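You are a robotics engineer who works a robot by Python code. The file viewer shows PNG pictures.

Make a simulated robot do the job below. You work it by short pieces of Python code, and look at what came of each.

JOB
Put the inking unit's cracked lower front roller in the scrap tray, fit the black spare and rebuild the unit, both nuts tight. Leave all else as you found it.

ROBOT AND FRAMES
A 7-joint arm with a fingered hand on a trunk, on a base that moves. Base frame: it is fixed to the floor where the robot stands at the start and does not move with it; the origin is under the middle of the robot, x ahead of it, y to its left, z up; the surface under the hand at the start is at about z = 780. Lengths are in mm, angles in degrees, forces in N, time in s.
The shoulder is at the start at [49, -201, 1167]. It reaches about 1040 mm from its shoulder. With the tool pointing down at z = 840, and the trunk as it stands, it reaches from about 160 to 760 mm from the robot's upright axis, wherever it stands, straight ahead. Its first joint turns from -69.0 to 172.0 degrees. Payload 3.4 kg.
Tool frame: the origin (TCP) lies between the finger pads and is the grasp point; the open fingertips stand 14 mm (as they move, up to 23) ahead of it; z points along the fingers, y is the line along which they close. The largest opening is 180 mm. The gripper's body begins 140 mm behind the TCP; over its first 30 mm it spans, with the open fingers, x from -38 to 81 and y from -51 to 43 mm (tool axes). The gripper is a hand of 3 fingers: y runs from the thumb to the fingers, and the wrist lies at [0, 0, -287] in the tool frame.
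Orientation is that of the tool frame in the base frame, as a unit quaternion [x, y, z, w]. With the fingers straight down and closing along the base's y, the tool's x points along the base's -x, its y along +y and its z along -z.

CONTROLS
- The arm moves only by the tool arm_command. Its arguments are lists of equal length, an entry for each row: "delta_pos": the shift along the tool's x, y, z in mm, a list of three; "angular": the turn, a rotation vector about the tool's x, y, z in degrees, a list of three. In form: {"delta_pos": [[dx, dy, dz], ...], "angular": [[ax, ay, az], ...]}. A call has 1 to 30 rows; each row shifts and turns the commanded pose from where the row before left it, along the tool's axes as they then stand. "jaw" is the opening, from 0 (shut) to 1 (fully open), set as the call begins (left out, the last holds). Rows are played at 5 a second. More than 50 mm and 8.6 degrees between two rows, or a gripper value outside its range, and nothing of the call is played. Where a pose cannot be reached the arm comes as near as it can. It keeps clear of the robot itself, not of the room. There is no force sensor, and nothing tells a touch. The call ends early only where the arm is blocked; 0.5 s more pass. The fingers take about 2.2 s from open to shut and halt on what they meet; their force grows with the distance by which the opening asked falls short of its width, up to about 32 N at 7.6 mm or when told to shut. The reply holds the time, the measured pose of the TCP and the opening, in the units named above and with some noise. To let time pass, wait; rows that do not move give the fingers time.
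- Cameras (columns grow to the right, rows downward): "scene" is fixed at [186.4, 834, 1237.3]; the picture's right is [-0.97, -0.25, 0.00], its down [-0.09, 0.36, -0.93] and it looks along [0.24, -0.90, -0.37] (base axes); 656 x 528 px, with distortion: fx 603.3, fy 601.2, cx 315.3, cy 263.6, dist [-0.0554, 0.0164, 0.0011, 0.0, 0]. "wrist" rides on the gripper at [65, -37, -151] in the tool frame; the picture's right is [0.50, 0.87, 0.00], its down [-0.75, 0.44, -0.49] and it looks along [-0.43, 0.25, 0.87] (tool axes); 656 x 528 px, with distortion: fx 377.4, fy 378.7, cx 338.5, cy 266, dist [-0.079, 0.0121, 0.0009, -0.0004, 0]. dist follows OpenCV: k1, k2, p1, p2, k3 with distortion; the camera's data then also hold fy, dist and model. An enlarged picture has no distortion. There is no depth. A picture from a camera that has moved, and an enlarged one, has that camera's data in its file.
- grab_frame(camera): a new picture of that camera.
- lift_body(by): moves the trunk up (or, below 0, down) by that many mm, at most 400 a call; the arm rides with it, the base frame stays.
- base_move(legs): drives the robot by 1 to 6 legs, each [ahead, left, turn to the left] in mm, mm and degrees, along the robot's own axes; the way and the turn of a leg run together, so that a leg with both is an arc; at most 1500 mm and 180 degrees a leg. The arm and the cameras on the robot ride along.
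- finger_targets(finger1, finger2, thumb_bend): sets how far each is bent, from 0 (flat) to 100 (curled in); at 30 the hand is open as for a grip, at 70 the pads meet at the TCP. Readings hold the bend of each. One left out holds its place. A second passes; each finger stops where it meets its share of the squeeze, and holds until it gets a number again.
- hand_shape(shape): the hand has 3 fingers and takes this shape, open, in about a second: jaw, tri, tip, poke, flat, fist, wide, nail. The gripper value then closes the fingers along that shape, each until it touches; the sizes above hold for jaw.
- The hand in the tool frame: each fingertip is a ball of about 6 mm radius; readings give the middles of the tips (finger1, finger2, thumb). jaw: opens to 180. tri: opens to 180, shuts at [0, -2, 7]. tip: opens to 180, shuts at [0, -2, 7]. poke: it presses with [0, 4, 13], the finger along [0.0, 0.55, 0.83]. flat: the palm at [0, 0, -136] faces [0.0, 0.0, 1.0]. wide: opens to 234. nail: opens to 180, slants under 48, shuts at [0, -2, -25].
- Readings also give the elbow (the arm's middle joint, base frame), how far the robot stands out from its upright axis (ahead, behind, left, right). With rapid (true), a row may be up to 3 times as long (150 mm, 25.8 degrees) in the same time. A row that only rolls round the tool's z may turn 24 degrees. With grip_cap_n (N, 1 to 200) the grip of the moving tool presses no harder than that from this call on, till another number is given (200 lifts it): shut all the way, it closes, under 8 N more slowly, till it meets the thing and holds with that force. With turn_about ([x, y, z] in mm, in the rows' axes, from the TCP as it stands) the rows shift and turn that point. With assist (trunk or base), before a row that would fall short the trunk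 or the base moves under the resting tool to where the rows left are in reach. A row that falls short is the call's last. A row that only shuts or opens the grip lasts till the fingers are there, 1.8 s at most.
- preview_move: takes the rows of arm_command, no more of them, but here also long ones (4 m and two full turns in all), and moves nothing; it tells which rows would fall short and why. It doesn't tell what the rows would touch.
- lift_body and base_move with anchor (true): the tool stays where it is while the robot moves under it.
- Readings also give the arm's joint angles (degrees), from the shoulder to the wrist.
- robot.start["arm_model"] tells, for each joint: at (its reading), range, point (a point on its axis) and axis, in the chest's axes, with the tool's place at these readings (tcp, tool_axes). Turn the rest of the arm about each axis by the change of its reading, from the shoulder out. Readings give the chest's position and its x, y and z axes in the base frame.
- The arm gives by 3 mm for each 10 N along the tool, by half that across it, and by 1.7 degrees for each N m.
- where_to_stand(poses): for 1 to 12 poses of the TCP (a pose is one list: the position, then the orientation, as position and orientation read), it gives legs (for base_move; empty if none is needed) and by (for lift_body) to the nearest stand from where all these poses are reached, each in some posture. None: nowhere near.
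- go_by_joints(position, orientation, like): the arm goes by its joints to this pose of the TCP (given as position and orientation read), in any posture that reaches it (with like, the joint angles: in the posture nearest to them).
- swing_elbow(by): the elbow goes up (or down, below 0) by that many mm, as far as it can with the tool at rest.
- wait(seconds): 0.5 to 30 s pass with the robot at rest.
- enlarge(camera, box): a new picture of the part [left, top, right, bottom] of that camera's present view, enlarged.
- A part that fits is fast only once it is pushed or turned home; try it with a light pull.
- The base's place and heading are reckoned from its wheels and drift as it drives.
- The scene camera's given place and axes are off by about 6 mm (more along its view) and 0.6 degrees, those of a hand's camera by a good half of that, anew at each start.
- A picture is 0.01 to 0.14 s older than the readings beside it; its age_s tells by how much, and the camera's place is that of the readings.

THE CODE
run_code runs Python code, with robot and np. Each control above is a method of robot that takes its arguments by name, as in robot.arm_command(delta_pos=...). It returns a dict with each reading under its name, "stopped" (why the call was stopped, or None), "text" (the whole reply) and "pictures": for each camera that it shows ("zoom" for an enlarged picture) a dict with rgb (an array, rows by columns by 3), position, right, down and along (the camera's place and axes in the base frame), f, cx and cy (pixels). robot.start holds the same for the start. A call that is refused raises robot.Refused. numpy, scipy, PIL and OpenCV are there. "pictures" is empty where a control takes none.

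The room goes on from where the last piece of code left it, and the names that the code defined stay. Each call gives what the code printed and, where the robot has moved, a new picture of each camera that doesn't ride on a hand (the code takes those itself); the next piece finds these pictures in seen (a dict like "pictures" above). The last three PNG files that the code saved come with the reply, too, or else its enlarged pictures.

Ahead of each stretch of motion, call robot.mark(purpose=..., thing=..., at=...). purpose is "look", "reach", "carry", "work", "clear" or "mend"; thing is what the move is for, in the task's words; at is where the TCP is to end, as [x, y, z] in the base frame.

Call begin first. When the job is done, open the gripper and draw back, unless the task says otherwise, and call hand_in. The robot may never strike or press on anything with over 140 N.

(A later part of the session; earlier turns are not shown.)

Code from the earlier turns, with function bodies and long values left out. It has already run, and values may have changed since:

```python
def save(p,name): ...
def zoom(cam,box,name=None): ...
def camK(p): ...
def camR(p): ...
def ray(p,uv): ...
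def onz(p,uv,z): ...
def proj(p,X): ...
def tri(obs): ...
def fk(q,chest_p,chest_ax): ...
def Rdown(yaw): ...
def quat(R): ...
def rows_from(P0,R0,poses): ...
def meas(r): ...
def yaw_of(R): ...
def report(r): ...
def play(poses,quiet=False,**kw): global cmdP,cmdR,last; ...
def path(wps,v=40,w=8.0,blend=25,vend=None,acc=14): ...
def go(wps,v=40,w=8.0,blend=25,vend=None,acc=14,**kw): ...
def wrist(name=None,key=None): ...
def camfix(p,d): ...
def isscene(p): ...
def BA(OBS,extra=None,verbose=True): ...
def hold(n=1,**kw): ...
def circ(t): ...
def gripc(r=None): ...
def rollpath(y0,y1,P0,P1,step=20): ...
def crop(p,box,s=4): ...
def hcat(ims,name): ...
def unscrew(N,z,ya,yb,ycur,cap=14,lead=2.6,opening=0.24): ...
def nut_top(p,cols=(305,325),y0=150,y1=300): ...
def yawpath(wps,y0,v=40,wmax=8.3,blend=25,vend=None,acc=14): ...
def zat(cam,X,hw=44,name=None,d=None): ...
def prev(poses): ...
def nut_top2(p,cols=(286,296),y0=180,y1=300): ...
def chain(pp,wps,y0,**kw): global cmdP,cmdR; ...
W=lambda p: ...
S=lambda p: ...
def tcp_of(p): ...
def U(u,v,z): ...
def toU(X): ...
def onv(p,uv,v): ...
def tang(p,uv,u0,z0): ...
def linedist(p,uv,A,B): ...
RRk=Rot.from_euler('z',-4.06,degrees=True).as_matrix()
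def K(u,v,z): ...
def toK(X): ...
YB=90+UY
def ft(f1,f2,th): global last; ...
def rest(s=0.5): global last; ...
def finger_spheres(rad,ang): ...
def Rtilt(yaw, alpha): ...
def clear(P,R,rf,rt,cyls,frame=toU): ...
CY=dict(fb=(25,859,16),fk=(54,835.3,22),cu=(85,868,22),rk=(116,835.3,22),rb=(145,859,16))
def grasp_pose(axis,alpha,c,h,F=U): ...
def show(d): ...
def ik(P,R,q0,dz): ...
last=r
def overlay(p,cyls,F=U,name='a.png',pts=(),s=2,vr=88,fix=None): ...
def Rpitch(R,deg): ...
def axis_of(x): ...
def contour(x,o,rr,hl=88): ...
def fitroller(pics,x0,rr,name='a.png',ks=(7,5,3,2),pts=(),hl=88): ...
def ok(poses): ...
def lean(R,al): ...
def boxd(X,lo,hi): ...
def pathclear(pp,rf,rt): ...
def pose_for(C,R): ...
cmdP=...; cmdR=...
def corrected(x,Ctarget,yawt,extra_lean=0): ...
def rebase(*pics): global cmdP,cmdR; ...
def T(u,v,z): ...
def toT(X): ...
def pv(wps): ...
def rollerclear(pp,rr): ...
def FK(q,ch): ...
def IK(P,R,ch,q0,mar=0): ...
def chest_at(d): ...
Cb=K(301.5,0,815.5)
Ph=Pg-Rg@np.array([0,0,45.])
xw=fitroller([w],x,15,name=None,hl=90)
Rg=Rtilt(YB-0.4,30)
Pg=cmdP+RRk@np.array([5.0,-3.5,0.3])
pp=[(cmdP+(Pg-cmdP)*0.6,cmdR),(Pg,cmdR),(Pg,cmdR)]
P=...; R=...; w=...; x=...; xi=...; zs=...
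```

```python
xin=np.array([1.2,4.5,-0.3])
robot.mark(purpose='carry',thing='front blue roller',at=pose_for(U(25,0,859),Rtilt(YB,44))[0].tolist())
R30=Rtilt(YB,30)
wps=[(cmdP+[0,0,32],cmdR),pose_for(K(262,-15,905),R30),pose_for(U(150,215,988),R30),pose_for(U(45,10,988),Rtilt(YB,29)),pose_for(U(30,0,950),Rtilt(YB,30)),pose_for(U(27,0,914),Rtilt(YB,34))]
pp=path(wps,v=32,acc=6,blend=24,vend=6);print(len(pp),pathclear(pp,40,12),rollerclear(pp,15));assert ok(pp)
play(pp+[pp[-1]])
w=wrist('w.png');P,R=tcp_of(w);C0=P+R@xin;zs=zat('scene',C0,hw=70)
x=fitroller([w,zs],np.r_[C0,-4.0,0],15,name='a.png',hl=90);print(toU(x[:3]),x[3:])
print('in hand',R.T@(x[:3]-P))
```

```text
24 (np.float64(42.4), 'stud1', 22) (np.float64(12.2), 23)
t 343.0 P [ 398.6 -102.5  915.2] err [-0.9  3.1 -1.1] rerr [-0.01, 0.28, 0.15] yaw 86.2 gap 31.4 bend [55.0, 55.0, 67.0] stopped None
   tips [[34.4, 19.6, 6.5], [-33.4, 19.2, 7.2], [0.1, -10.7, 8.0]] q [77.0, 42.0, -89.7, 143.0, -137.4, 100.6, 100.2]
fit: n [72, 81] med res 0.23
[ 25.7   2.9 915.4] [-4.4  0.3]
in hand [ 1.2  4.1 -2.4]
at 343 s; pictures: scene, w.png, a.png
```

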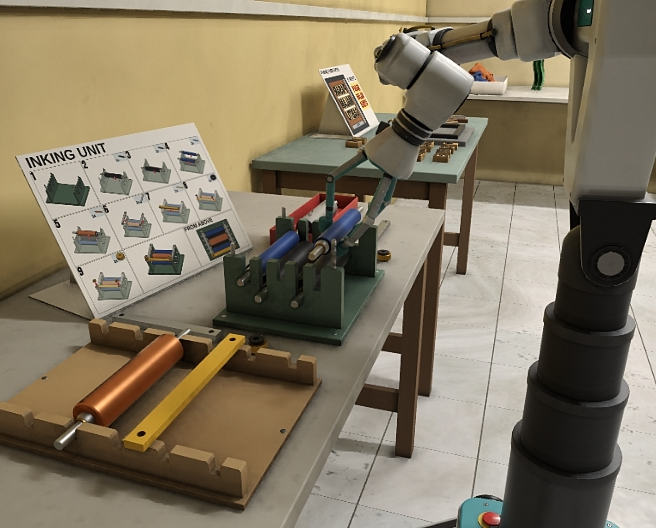

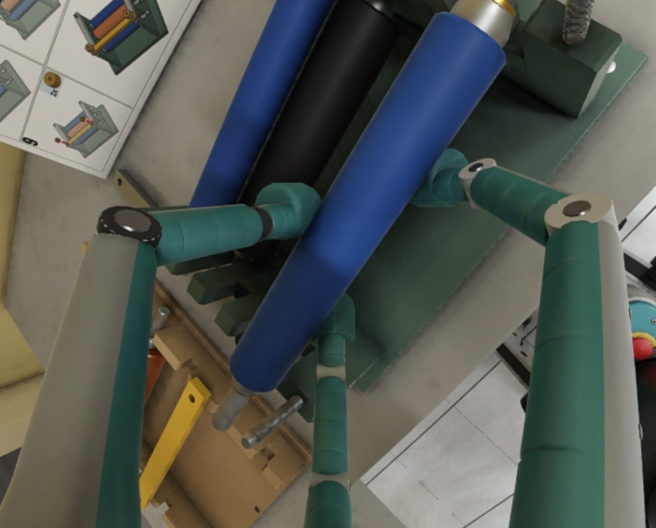

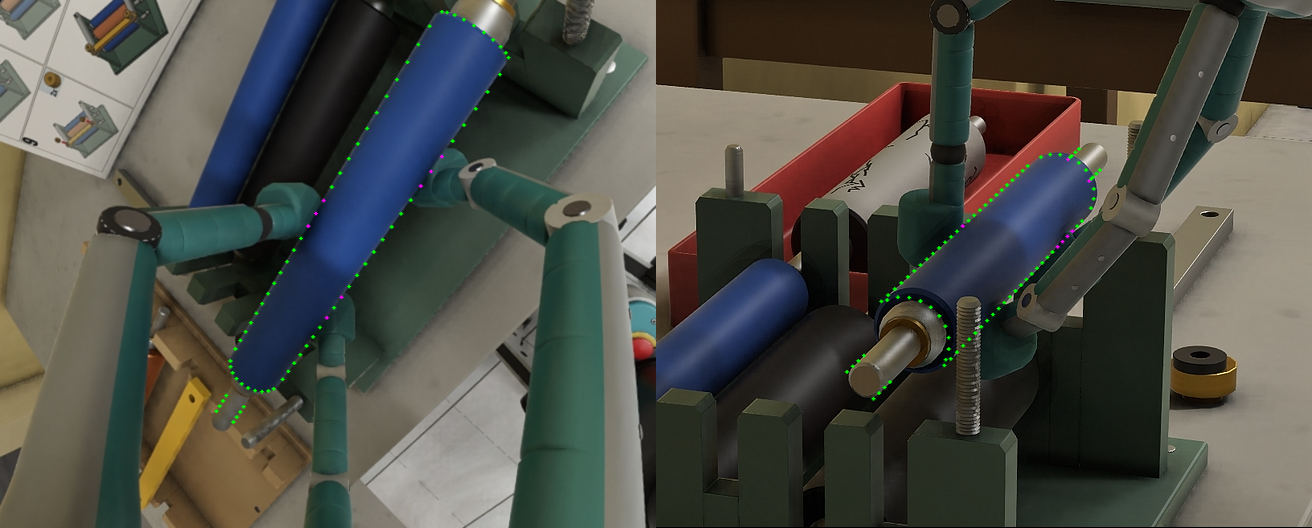

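```python
xin=R.T@(x[:3]-P)
for al in (36,40,44,48):
    for z in (859,863,867):
        P_,R_=pose_for(U(25,0,z),Rtilt(YB,al))
        print(al,z,show(clear(P_,R_,39,11,{'fk':CY['fk']})),'| open',show(clear(P_,R_,56,20,{'fk':CY['fk']})))
for al in (38,41,44,48):
    pv([pose_for(U(25,0,897),Rtilt(YB,35)),pose_for(U(25,0,880),Rtilt(YB,(35+al)/2)),pose_for(U(25,0,860),Rtilt(YB,al))])
```

```text
36 859 {'f-fk': 4.4, 'f-low': 827.1, 't-fk': -5.8, 't-low': 851.5} | open {'f-fk': 11.5, 'f-low': 823.2, 't-fk': 1.4, 't-low': 857.9}
36 863 {'f-fk': 5.3, 'f-low': 831.1, 't-fk': -1.8, 't-low': 855.5} | open {'f-fk': 11.8, 'f-low': 827.2, 't-fk': 5.4, 't-low': 861.9}
36 867 {'f-fk': 6.4, 'f-low': 835.1, 't-fk': 2.2, 't-low': 859.5} | open {'f-low': 831.2, 't-fk': 9.3, 't-low': 865.9}
40 859 {'f-fk': 3.1, 'f-low': 826.5, 't-fk': -3.7, 't-low': 853.6} | open {'f-fk': 9.9, 'f-low': 822.1, 't-fk': 3.6, 't-low': 860.4}
40 863 {'f-fk': 3.9, 'f-low': 830.5, 't-fk': 0.3, 't-low': 857.6} | open {'f-fk': 10.2, 'f-low': 826.1, 't-fk': 7.6, 't-low': 864.4}
40 867 {'f-fk': 5.0, 'f-low': 834.5, 't-fk': 4.3, 't-low': 861.6} | open {'f-fk': 10.9, 'f-low': 830.1, 't-fk': 11.6, 't-low': 868.4}
44 859 {'f-fk': 1.8, 'f-low': 826.1, 't-fk': -1.7, 't-low': 855.6} | open {'f-fk': 8.2, 'f-low': 821.1, 't-fk': 5.7, 't-low': 863.0}
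44 863 {'f-fk': 2.5, 'f-low': 830.1, 't-fk': 2.3, 't-low': 859.6} | open {'f-fk': 8.5, 'f-low': 825.1, 't-fk': 9.7, 't-low': 867.0}
44 867 {'f-fk': 3.6, 'f-low': 834.1, 't-fk': 6.3, 't-low': 863.6} | open {'f-fk': 9.2, 'f-low': 829.1, 't-low': 871.0}
48 859 {'f-fk': 0.3, 'f-low': 825.8, 't-fk': 0.4, 't-low': 857.7} | open {'f-fk': 6.6, 'f-low': 820.2, 't-fk': 7.6, 't-low': 864.6}
48 863 {'f-fk': 1.1, 'f-low': 829.8, 't-fk': 4.4, 't-low': 861.7} | open {'f-fk': 6.8, 'f-low': 824.2, 't-fk': 11.6, 't-low': 868.6}
48 867 {'f-fk': 2.3, 'f-low': 833.8, 't-fk': 8.4, 't-low': 865.7} | open {'f-fk': 7.5, 'f-low': 828.2, 't-low': 872.6}
every row is in reach | fingertips at the last pose, as now bent (base frame): [[384.0, -138.0, 842.0], [389.0, -70.0, 843.0], [410.0, -105.0, 861.0]]
every row is in reach | fingertips at the last pose, as now bent (base frame): [[385.0, -138.0, 842.0], [390.0, -70.0, 842.0], [410.0, -105.0, 862.0]]
every row is in reach | fingertips at the last pose, as now bent (base frame): [[386.0, -138.0, 841.0], [391.0, -70.0, 842.0], [410.0, -105.0, 863.0]]
every row is in reach | fingertips at the last pose, as now bent (base frame): [[387.0, -138.0, 841.0], [392.0, -70.0, 842.0], [410.0, -105.0, 864.0]]
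at 343 s; pictures: scene
```

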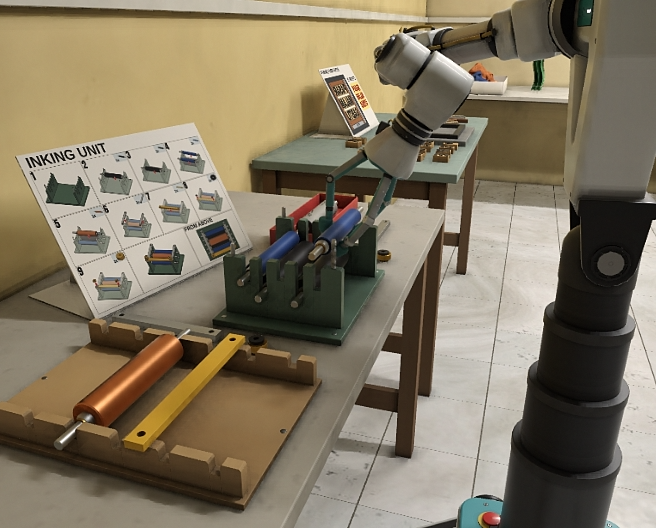

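```python
P1,R1=corrected(x,U(24.6,0.0,900),-3.97,extra_lean=1.0)
pp=path([(P1,R1)],v=8,acc=5,vend=4);assert ok(pp)
play(pp+[pp[-1]]*2)
w=wrist('w.png');P,R=tcp_of(w);C0=P+R@xin;zs=zat('scene',C0,hw=60)
x=fitroller([w,zs],np.r_[C0,-4.0,0],15,name='a.png',hl=90);print(toU(x[:3]),x[3:])
print('in hand',R.T@(x[:3]-P),toU(P),toU(meas(last)[0]))
zc=toU(x[:3])[2]
overlay(zs,[],name='b.png',pts=[U(25,140,zc),U(25,-140,zc),U(34.5,118,891),U(15.5,118,891),U(15.5,-102,891),U(0,-110,937.7),U(0,110,937.7)])
```

```text
t 344.0 P [ 397.8 -106.3  901.2] err [-0.4  2.1  0.2] rerr [0.04, 0.17, 0.32] yaw 86.8 gap 31.3 bend [55.0, 55.0, 67.0] stopped None
   tips [[34.4, 19.6, 6.5], [-33.4, 19.2, 7.2], [0.1, -10.7, 8.0]] q [75.3, 42.6, -91.8, 143.5, -141.9, 100.0, 100.2]
fit: n [74, 77] med res 0.25
[ 24.2  -1.1 900.9] [-4.   0.1]
in hand [ 1.2  4.2 -1.9] [ 28.8   0.1 901.7] [ 29.2   0.4 901.2]
at 344 s; pictures: scene, w.png, a.png, b.png
```

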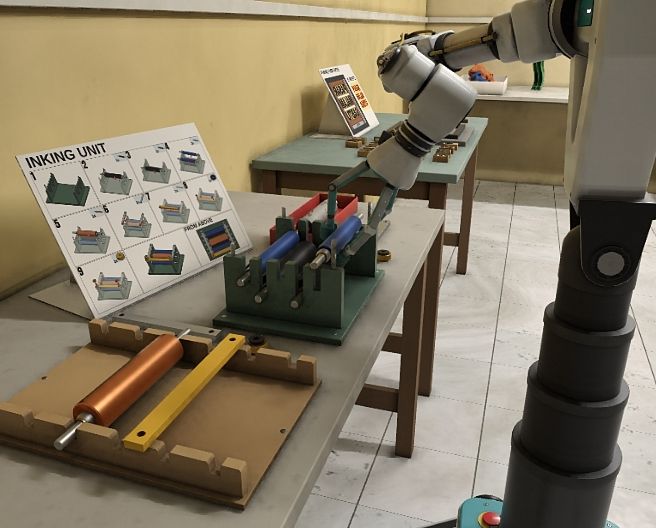

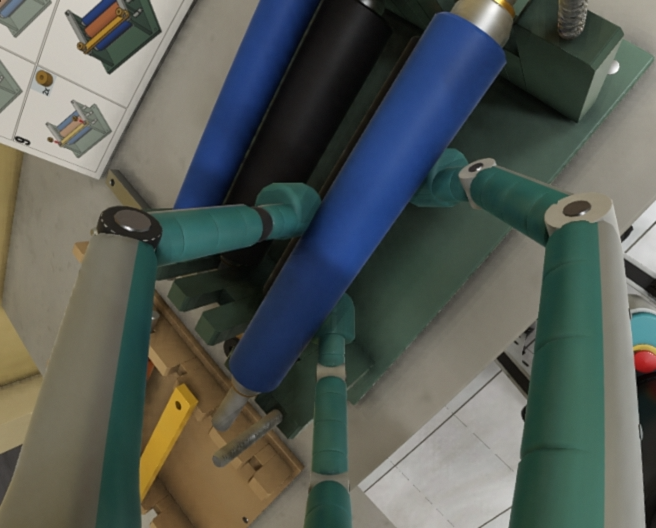

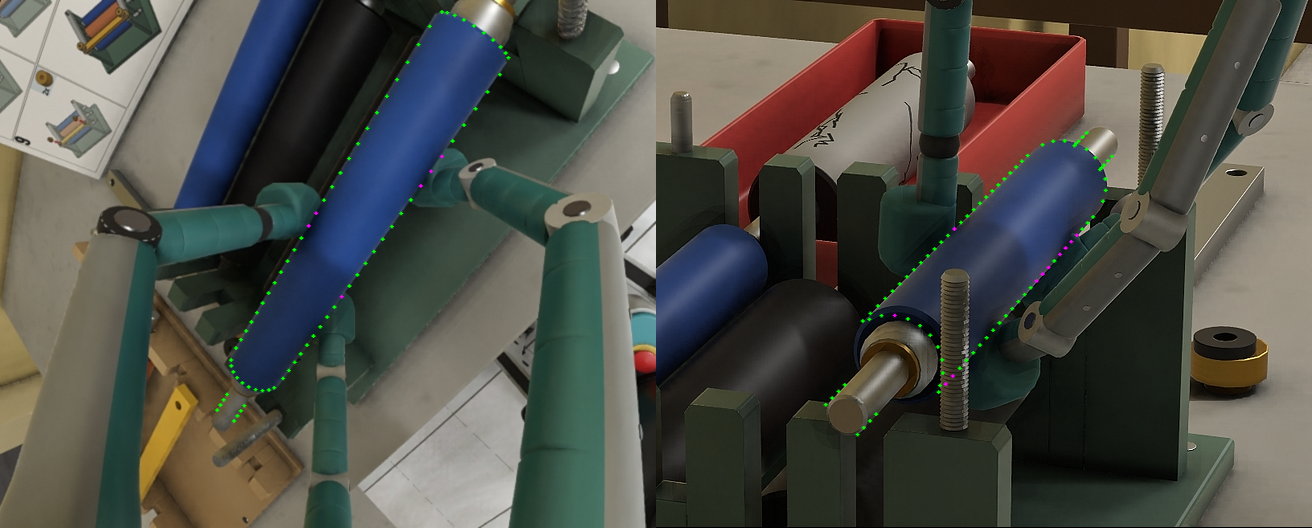

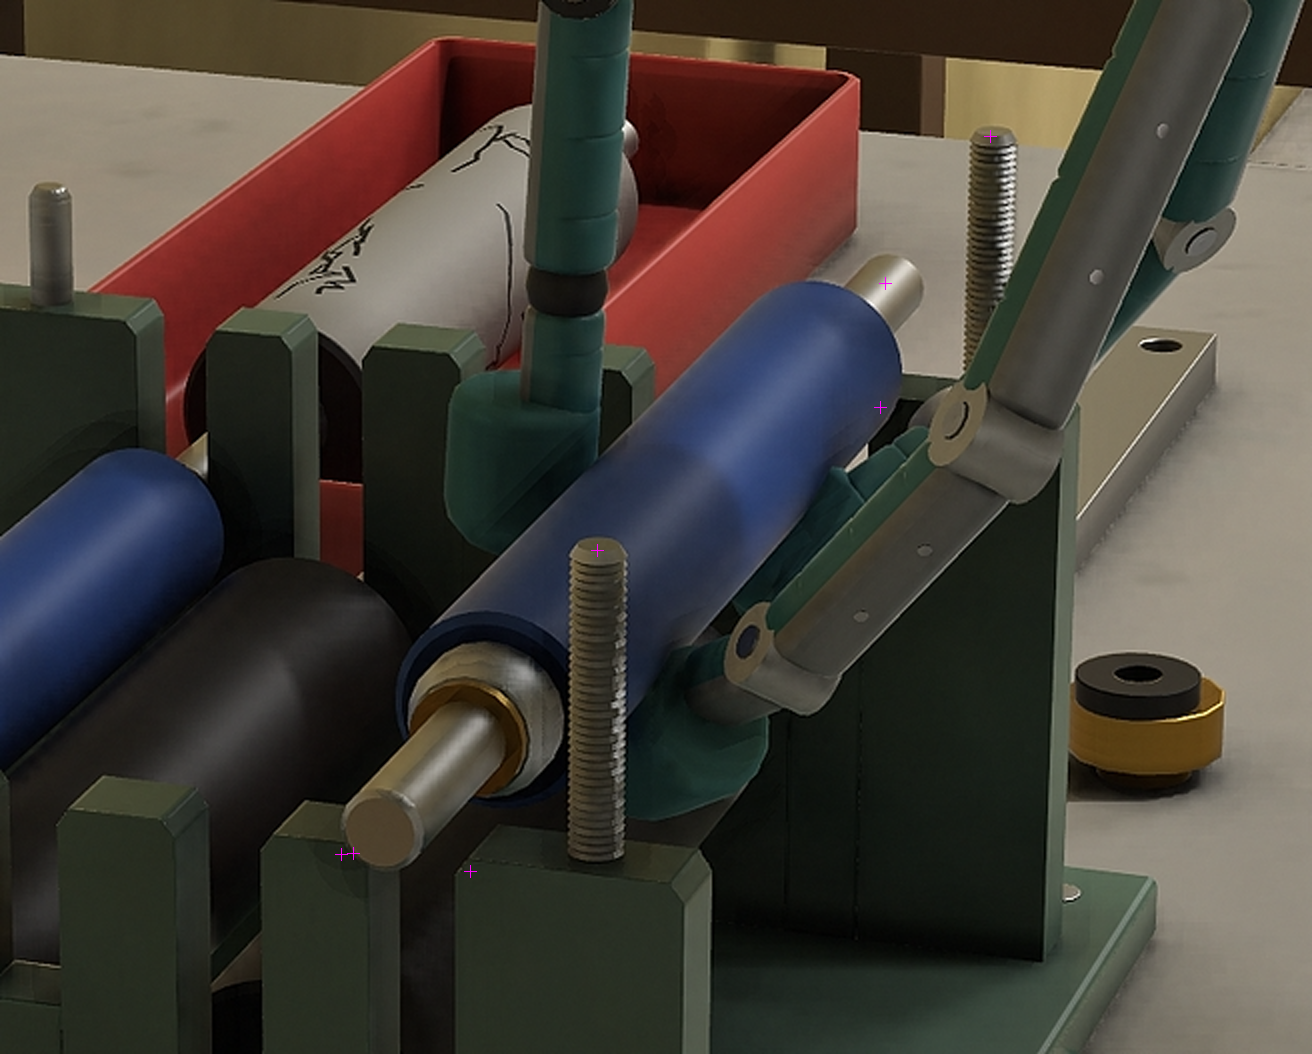

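```python
z2=zat('scene',U(85,130,880),hw=56)
overlay(z2,[],name='b.png',pts=[U(25,140,zc),U(145,140,859),U(116,140,835.3),U(54,140,835.3),U(34.5,118,891),U(15.5,118,891),U(0,110,937.7)])
overlay(w,[(24.2,900.9,15)],name='a.png',pts=[U(24.2,v-1.1,900.9) for v in (140,102,-102)],vr=90)
```

```text
at 344 s; pictures: b.png, a.png
```

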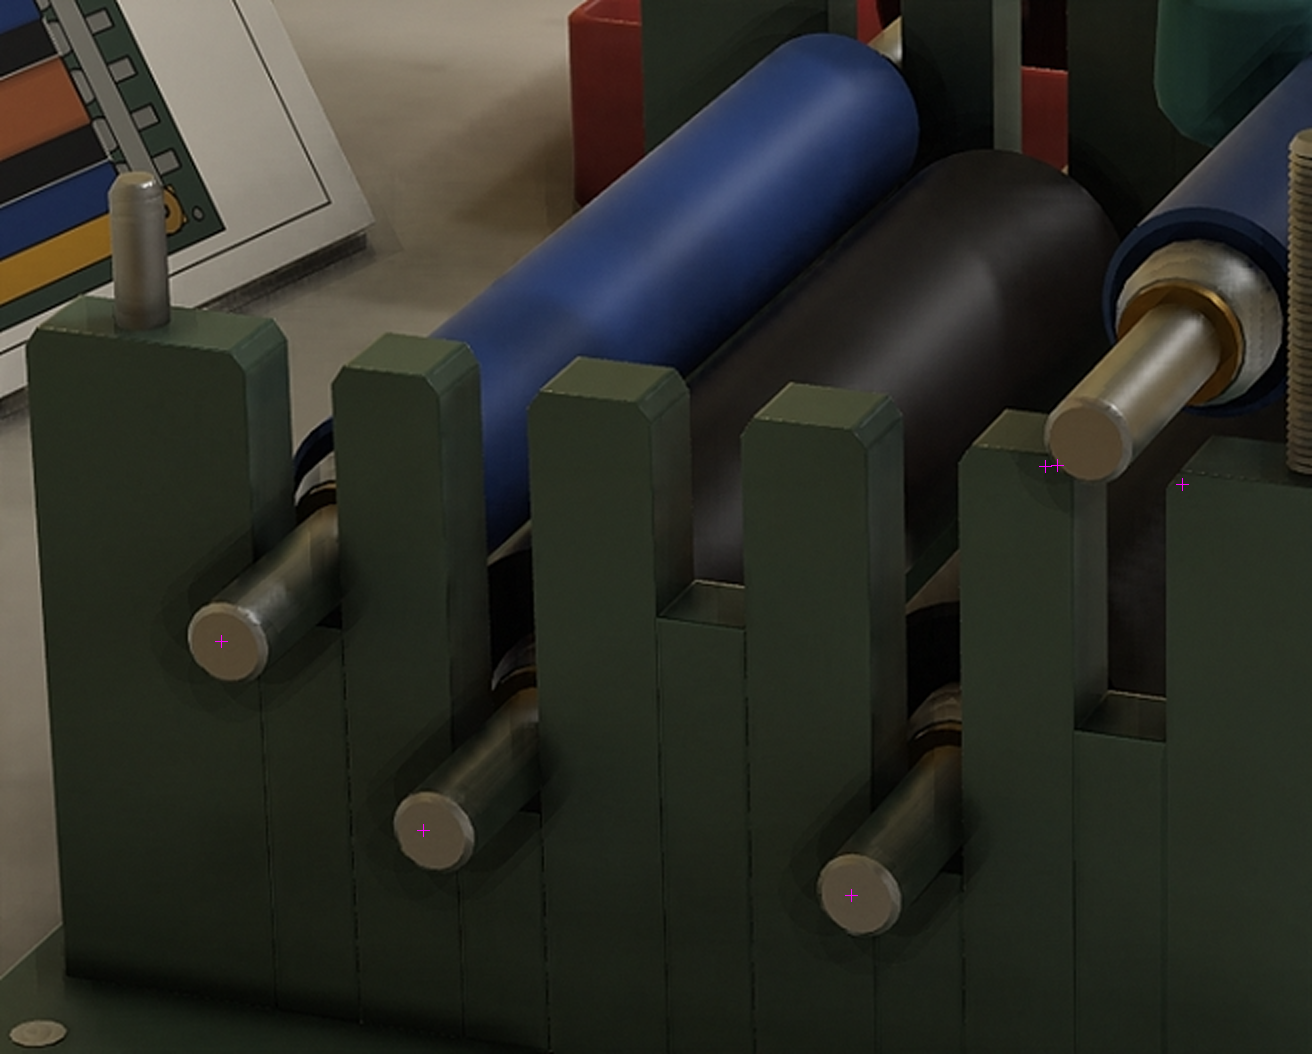

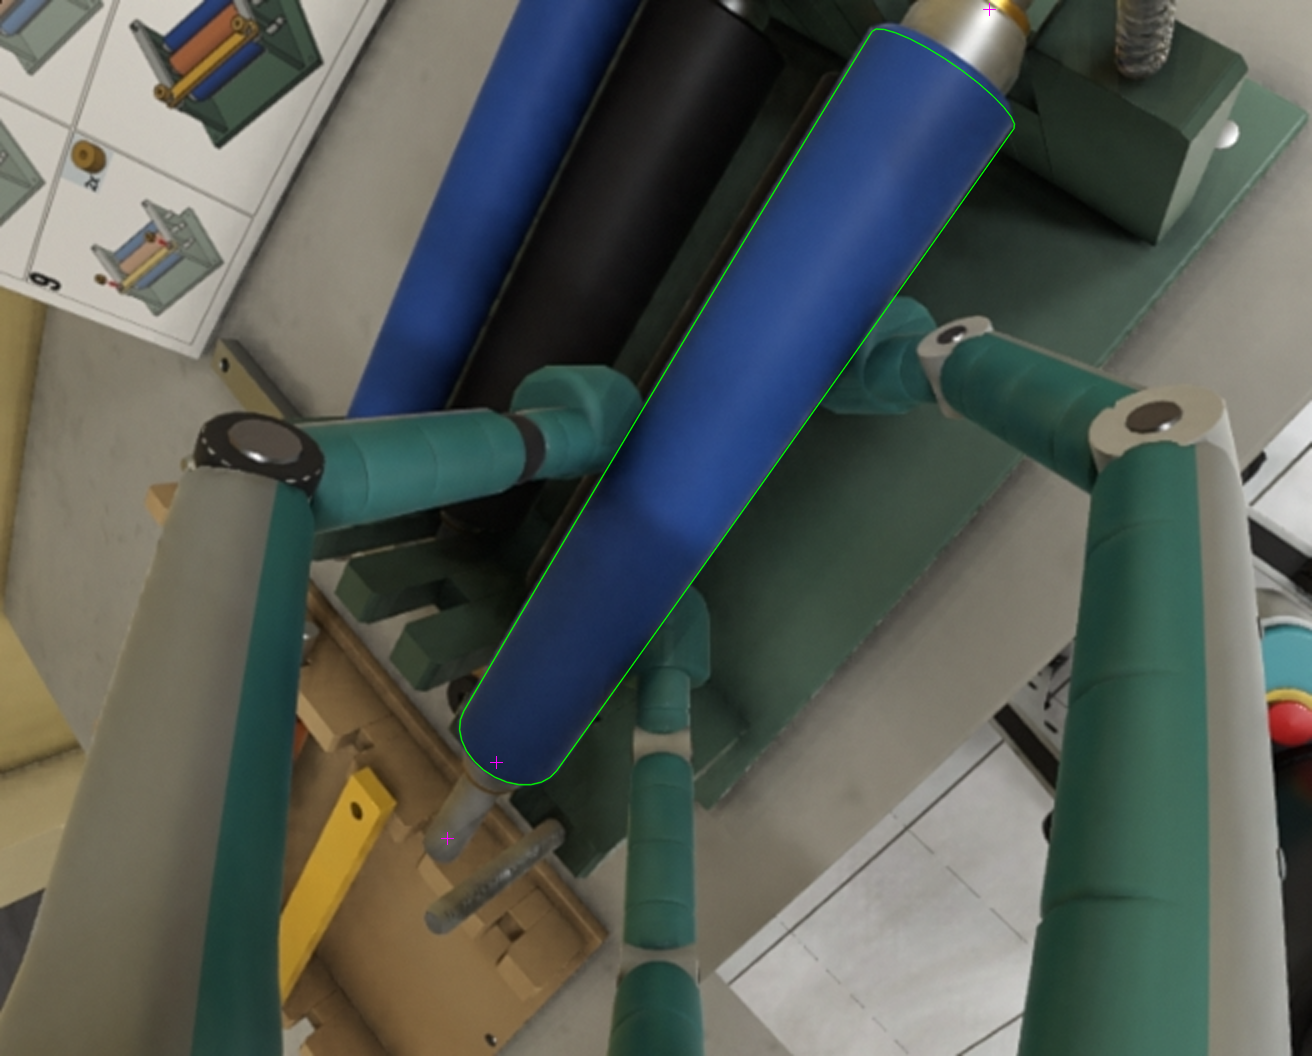

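```python
xe=np.r_[U(23.9,-1.1,901.3),-3.7,0.4]
P1,R1=corrected(xe,U(25,0,897),-3.97,0);P2,R2=corrected(xe,U(25,0,878),-3.97,4)
pp=path([(P1,R1),(P2,R2)],v=6,acc=3,blend=2,vend=4);print(len(pp));assert ok(pp)
play(pp+[pp[-1]])
w=wrist('w.png');P,R=tcp_of(w);C0=P+R@xin;zs=zat('scene',C0,hw=60)
x=fitroller([w,zs],np.r_[C0,-4.0,0],15,name='a.png',hl=90);print(toU(x[:3]),x[3:])
print('in hand',R.T@(x[:3]-P))
```

```text
5
t 345.4 P [ 399.4 -104.9  877.6] err [ 0.1  2.5 -0.5] rerr [-0.08, 0.13, 0.23] yaw 86.4 gap 30.7 bend [55.0, 56.0, 67.0] stopped None
   tips [[34.4, 19.6, 6.5], [-33.4, 19.2, 7.2], [0.1, -10.7, 8.0]] q [72.7, 40.6, -96.7, 143.6, -151.5, 101.9, 102.9]
fit: n [63, 66] med res 0.41
[ 25.4  -0.2 879.8] [-4.3  0.7]
in hand [ 1.4  4.  -3. ]
at 345 s; pictures: scene, w.png, a.png
```

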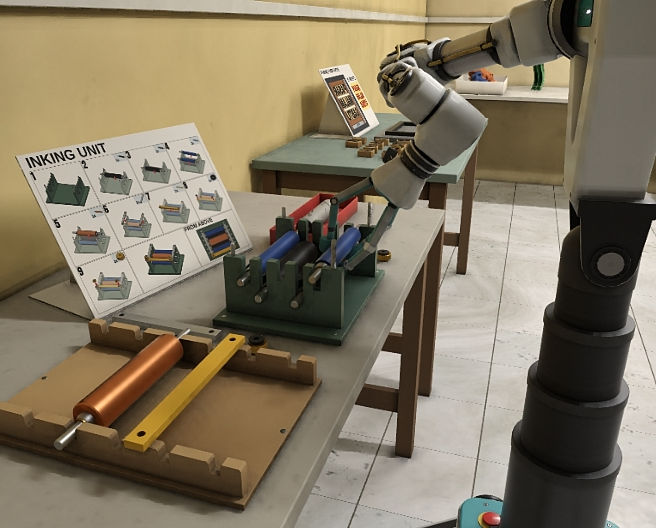

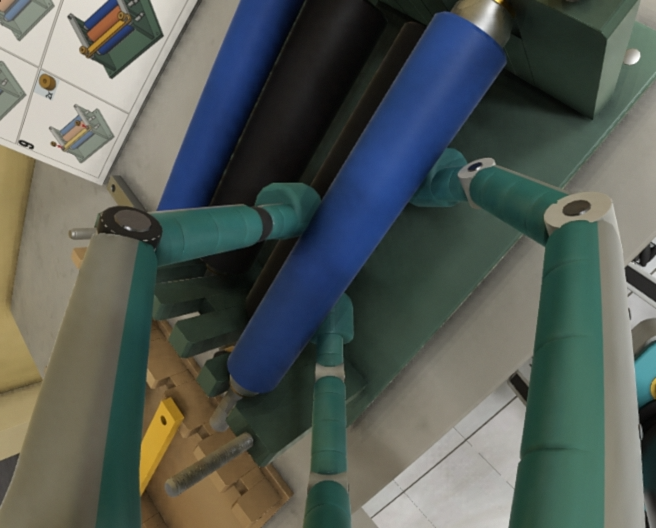

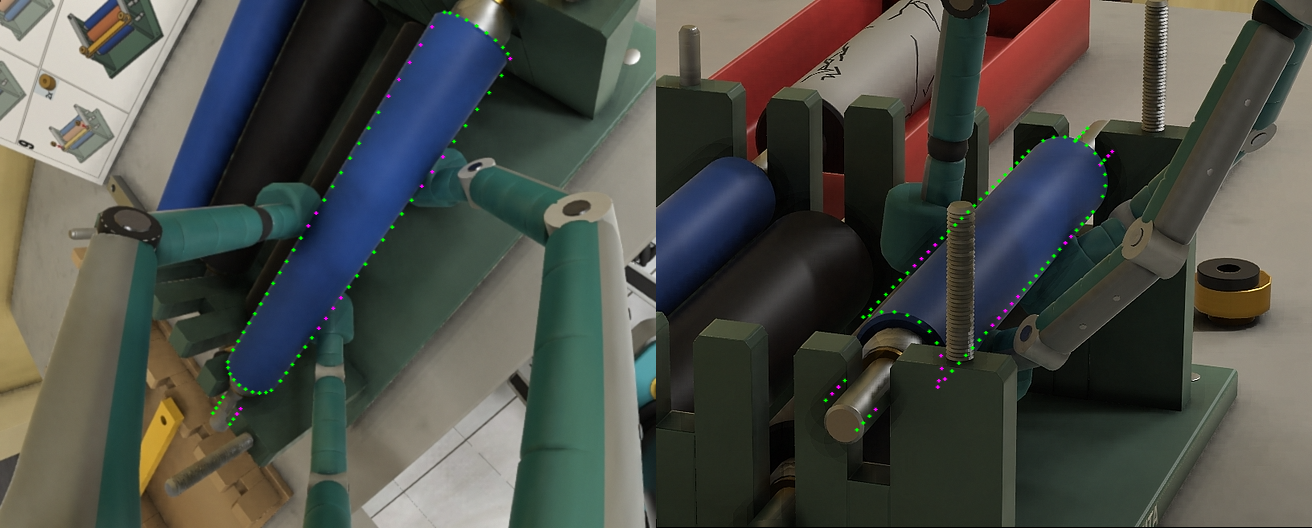

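```python
Q=lean(np.eye(3),6.5)
C=U(25,-0.2,877.8);P3=U(25.0,-0.2,860.3)+Q@(cmdP-C);R3=Q@cmdR
pp=path([(P3,R3)],v=5,acc=3,w=2,vend=2.5);print(len(pp));assert ok(pp)
play(pp+[pp[-1]])
w=wrist('w.png');P,R=tcp_of(w);C0=P+R@xin;zs=zat('scene',C0,hw=60)
x=fitroller([w,zs],np.r_[C0,-4.0,0],15,name='a.png',hl=90);print(toU(x[:3]),x[3:])
print('in hand',R.T@(x[:3]-P))
overlay(zs,[CY['fb']],name='b.png',pts=[U(25,140,859)],vr=90)
```

```text
5
t 346.8 P [ 399.6 -107.2  860.4] err [ 0.3  0.2 -0.8] rerr [-0.19, 0.19, 0.22] yaw 86.3 gap 30.3 bend [56.0, 56.0, 68.0] stopped None
   tips [[34.4, 19.6, 6.5], [-33.4, 19.2, 7.2], [0.1, -10.7, 8.0]] q [80.6, 32.9, -114.0, 143.7, -159.6, 103.7, 116.9]
fit: n [65, 61] med res 0.40
[ 25.2   1.1 861.6] [-4.9 -0.7]
in hand [ 0.7  3.8 -4.9]
at 347 s; pictures: scene, w.png, a.png, b.png
```

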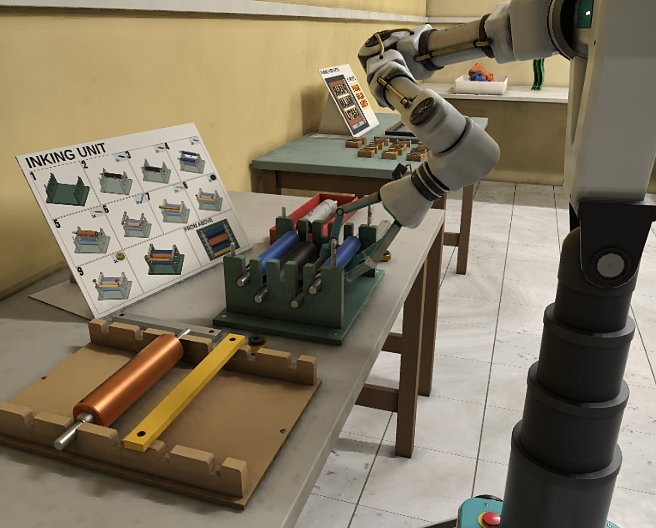

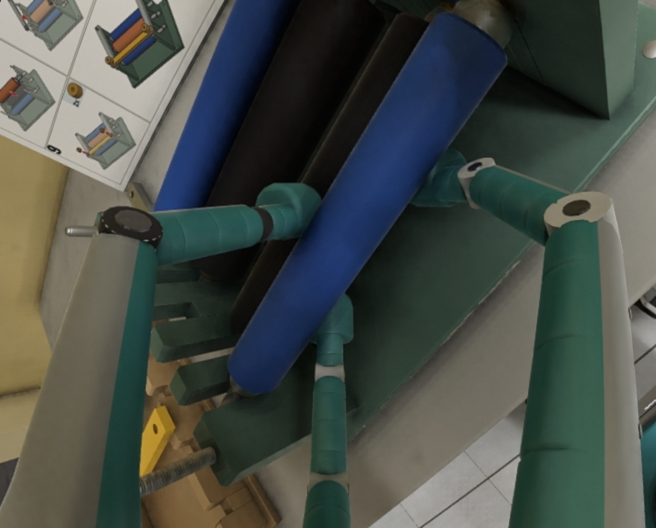

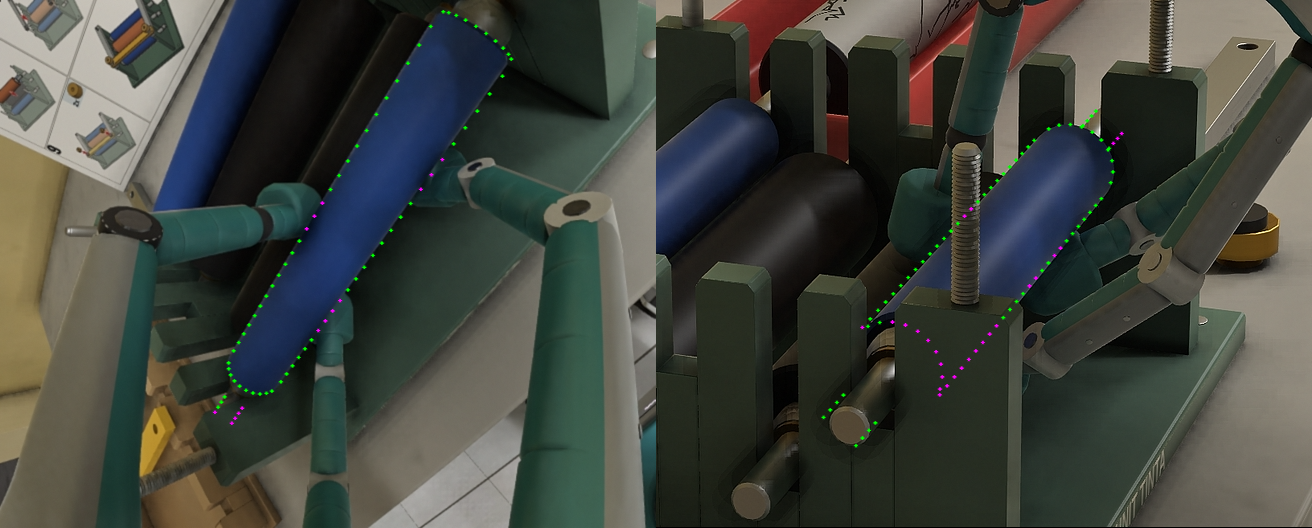

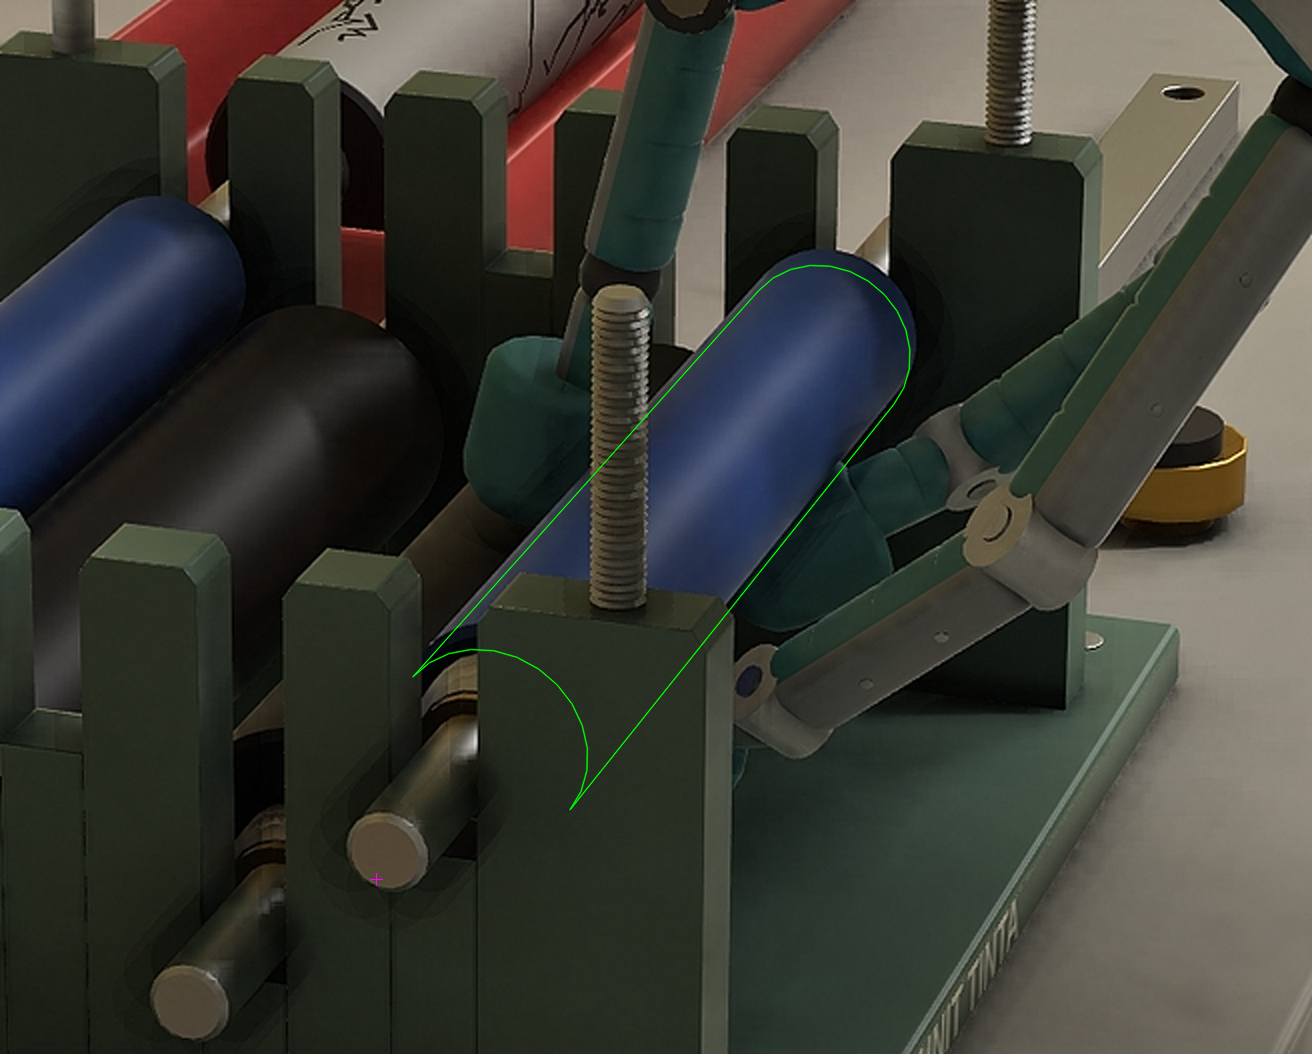

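```python
robot.mark(purpose='clear',thing='front blue roller',at=(cmdP-cmdR@np.array([0,0,45.])).tolist())
ft(44,44,58)
zs=zat('scene',U(40,0,859),hw=60);overlay(zs,[CY['fb']],name='b.png',pts=[U(25,140,859)],vr=90)
Cc=K(181,1.4,816);Rg=Rtilt(YB,14);Pg=Cc-Rg@np.array([0,1,2.]);Ph=Pg-Rg@np.array([0,0,55.])
Pa=cmdP+cmdR@np.array([0,0,-14.]);Pb=cmdP+cmdR@np.array([0,0,-32.])+[0,0,8]
pp=path([(Pa,lean(cmdR,-3)),(Pb,lean(cmdR,-9)),(U(15,0,935),Rtilt(YB,25)),(U(60,20,992),Rtilt(YB,18)),(U(130,190,992),Rtilt(YB,16)),(Ph+[-12,-12,45],Rg),(Ph,Rg)],v=40,acc=8,blend=14)
print(len(pp),pathclear(pp,65,33),ok(pp))
for P_,R_ in pp[:7]: print(np.round(toU(P_)),show(clear(P_,R_,65,33,{'fb':CY['fb'],'fk':CY['fk']})))
pv([(Ph+[-12,-12,45],Rg),(Ph,Rg),(Pg,Rg)])
```

```text
t 347.9 P [ 399.2 -107.7  861.6] err [-0.1 -0.3  0.4] rerr [-0.19, 0.19, 0.22] yaw 86.3 gap 74.1 bend [44.0, 44.0, 57.0] stopped None
   tips [[56.6, 32.8, 7.2], [-57.5, 32.7, 7.4], [0.2, -35.3, 7.0]] q [80.7, 33.0, -113.8, 143.7, -159.4, 103.7, 116.8]
20 (np.float64(22.8), 'stud1', 5) True
[ 26.  -0. 866.] {'f-fb': 2.5, 'f-low': 825.3, 't-low': 878.1}
[ 18.  -0. 877.] {'f-fb': 4.4, 'f-low': 837.0, 't-low': 886.9}
[ 10.  -0. 893.] {'f-low': 855.2, 't-low': 900.6}
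[ 12.  -0. 916.] {'f-low': 881.0, 't-low': 919.1}
[ 23.   4. 945.] {'f-low': 913.3, 't-low': 943.4}
[ 46.  14. 974.] {'f-low': 944.7, 't-low': 969.8}
[ 66.  34. 992.] {'f-low': 963.7, 't-low': 985.6}
every row is in reach | fingertips at the last pose, as now bent (base frame): [[543.0, 210.0, 802.0], [551.0, 324.0, 802.0], [614.0, 263.0, 819.0]]
at 348 s; pictures: scene, b.png
```

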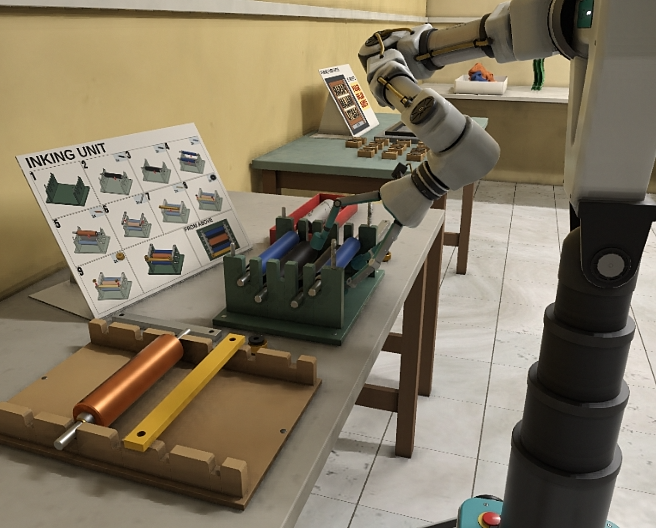

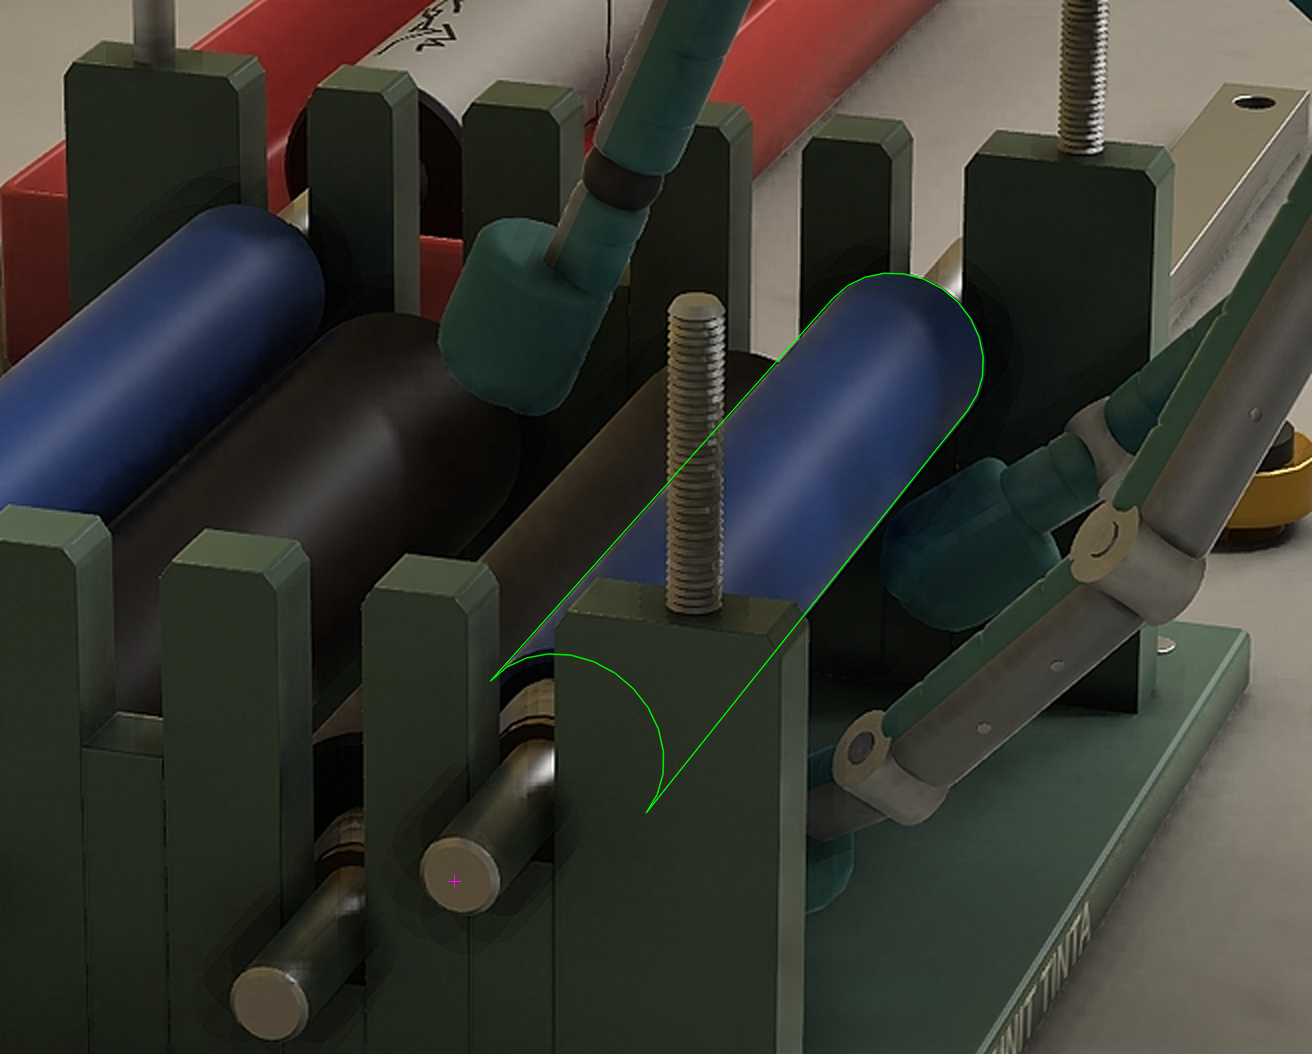

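```python
robot.mark(purpose='reach',thing='copper roller',at=Pg.tolist())
play(pp+[pp[-1]])
w=wrist('w.png');zs=zat('scene',K(181,0,817),hw=100)
x=fitroller([w,zs],np.r_[Cc,-4.06,0],21,name='a.png',hl=89);print(toK(x[:3]),x[3:])
xw=fitroller([w],x,21,name=None,hl=89);print(toK(xw[:3]),xw[3:],toK(tcp_of(w)[0]),toK(cmdP))
cy3={k:CY[k] for k in ('fb','fk','rk','rb')}
for zin in (5,3,1,-1):
  for c in (-2,1,4):
    for al in (0,4):
      xi=np.array([0,c,zin]);R_=Rtilt(YB,al);ye=np.sqrt(23.5**2-(7-zin)**2)
      P_=U(85,0,871)-R_@xi
      f=lambda d:{k:v for k,v in d.items() if v<4}
      print(zin,c,al,f(clear(P_,R_,2*(c+ye),ye-c-1,cy3)),f(clear(P_,R_,2*(c+29),26-c,cy3)))
```

```text
t 353.0 P [564.5 265.4 869.9] err [-2.2  1.6 -1.6] rerr [-0.12, -0.23, 0.2] yaw 86.2 gap 74.1 bend [44.0, 44.0, 57.0] stopped None
   tips [[56.3, 33.5, 6.3], [-56.0, 33.4, 6.2], [-0.1, -36.5, 8.5]] q [95.9, -19.2, -117.7, 50.9, -82.2, 66.1, 74.5]
fit: n [67, 74] med res 0.34
[180.5   0.5 816.3] [-4.2 -0.5]
fit: n [80] med res 0.20
[180.7  -1.1 823. ] [-4.4 -3.4] [166.7   2.1 871.9] [168.2   1.4 871.5]
5 -2 0 {'f-fk': -0.3, 't-rk': -2.3, 't-rb': 1.8} {'f-fb': 2.3, 'f-fk': 1.0, 't-rk': -1.6, 't-rb': -0.3}
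5 -2 4 {'f-fk': -2.2, 't-rk': -0.0, 't-rb': 3.8} {'f-fb': 2.0, 'f-fk': -1.5, 't-rk': 1.0, 't-rb': 1.6}
5 1 0 {'f-fk': 0.3, 't-rk': -2.5, 't-rb': 1.4} {'f-fb': 2.3, 'f-fk': 1.6, 't-rk': -1.9, 't-rb': -0.8}
5 1 4 {'f-fk': -1.6, 't-rk': -0.3, 't-rb': 3.4} {'f-fb': 2.1, 'f-fk': -0.8, 't-rk': 0.6, 't-rb': 1.2}
5 4 0 {'f-fk': 0.9, 't-rk': -2.8, 't-rb': 0.9} {'f-fb': 2.4, 'f-fk': 2.3, 't-rk': -2.2, 't-rb': -1.3}
5 4 4 {'f-fk': -1.0, 't-rk': -0.6, 't-rb': 2.9} {'f-fb': 2.1, 'f-fk': -0.1, 't-rk': 0.3, 't-rb': 0.8}
3 -2 0 {'f-fk': -2.4, 't-rk': -4.3, 't-rb': 0.8} {'f-fb': 1.8, 'f-fk': -1.0, 't-rk': -3.5, 't-rb': -1.7}
3 -2 4 {'f-fk': -4.2, 't-rk': -2.1, 't-rb': 2.6} {'f-fb': 1.6, 'f-fk': -3.5, 't-rk': -1.0, 't-rb': 0.2}
3 1 0 {'f-fk': -1.7, 't-rk': -4.5, 't-rb': 0.4} {'f-fb': 1.8, 'f-fk': -0.3, 't-rk': -3.9, 't-rb': -2.1}
3 1 4 {'f-fk': -3.6, 't-rk': -2.4, 't-rb': 2.1} {'f-fb': 1.7, 'f-fk': -2.8, 't-rk': -1.3, 't-rb': -0.1}
3 4 0 {'f-fk': -1.1, 't-rk': -4.8, 't-rb': 0.0} {'f-fb': 1.8, 'f-fk': 0.4, 't-rk': -4.2, 't-rb': -2.6}
3 4 4 {'f-fk': -3.0, 't-rk': -2.6, 't-rb': 1.7} {'f-fb': 1.8, 'f-fk': -2.1, 't-rk': -1.6, 't-rb': -0.5}
1 -2 0 {'f-fk': -4.4, 't-rk': -6.3, 't-rb': 0.1} {'f-fb': 1.4, 'f-fk': -3.0, 't-rk': -5.5, 't-rb': -2.9}
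1 -2 4 {'f-fk': -6.2, 't-rk': -4.1, 't-rb': 1.6} {'f-fb': 1.1, 'f-fk': -5.5, 't-rk': -2.9, 't-rb': -1.0}
1 1 0 {'f-fk': -3.8, 't-rk': -6.6, 't-rb': -0.3} {'f-fb': 1.5, 'f-fk': -2.3, 't-rk': -5.8, 't-rb': -3.4}
1 1 4 {'f-fk': -5.6, 't-rk': -4.4, 't-rb': 1.1} {'f-fb': 1.4, 'f-fk': -4.8, 't-rk': -3.2, 't-rb': -1.4}
1 4 0 {'f-fk': -3.1, 't-rk': -6.8, 't-rb': -0.6} {'f-fb': 1.5, 'f-fk': -1.6, 't-rk': -6.1, 't-rb': -3.8}
1 4 4 {'f-fk': -5.0, 't-rk': -4.7, 't-rb': 0.7} {'f-fb': 1.5, 'f-fk': -4.1, 't-rk': -3.6, 't-rb': -1.9}
-1 -2 0 {'f-fk': -6.4, 't-rk': -8.3, 't-rb': -0.2} {'f-fb': 0.9, 'f-fk': -5.0, 't-rk': -7.5, 't-rb': -4.0}
-1 -2 4 {'f-fk': -8.1, 't-rk': -6.2, 't-rb': 0.8} {'f-fb': 0.7, 'f-fk': -7.5, 't-rk': -4.8, 't-rb': -2.3}
-1 1 0 {'f-fk': -5.8, 't-rk': -8.6, 't-rb': -0.5} {'f-fb': 1.1, 'f-fk': -4.3, 't-rk': -7.8, 't-rb': -4.4}
-1 1 4 {'f-fk': -7.6, 't-rk': -6.5, 't-rb': 0.4} {'f-fb': 0.9, 'f-fk': -6.8, 't-rk': -5.2, 't-rb': -2.8}
-1 4 0 {'f-fk': -5.2, 't-rk': -8.8, 't-rb': -0.8} {'f-fb': 1.2, 'f-fk': -3.6, 't-rk': -8.1, 't-rb': -4.8}
-1 4 4 {'f-fk': -7.0, 't-rk': -6.8, 't-rb': 0.0} {'f-fb': 1.2, 'f-fk': -6.1, 't-rk': -5.5, 't-rb': -3.3}
at 353 s; pictures: scene, w.png, a.png
```

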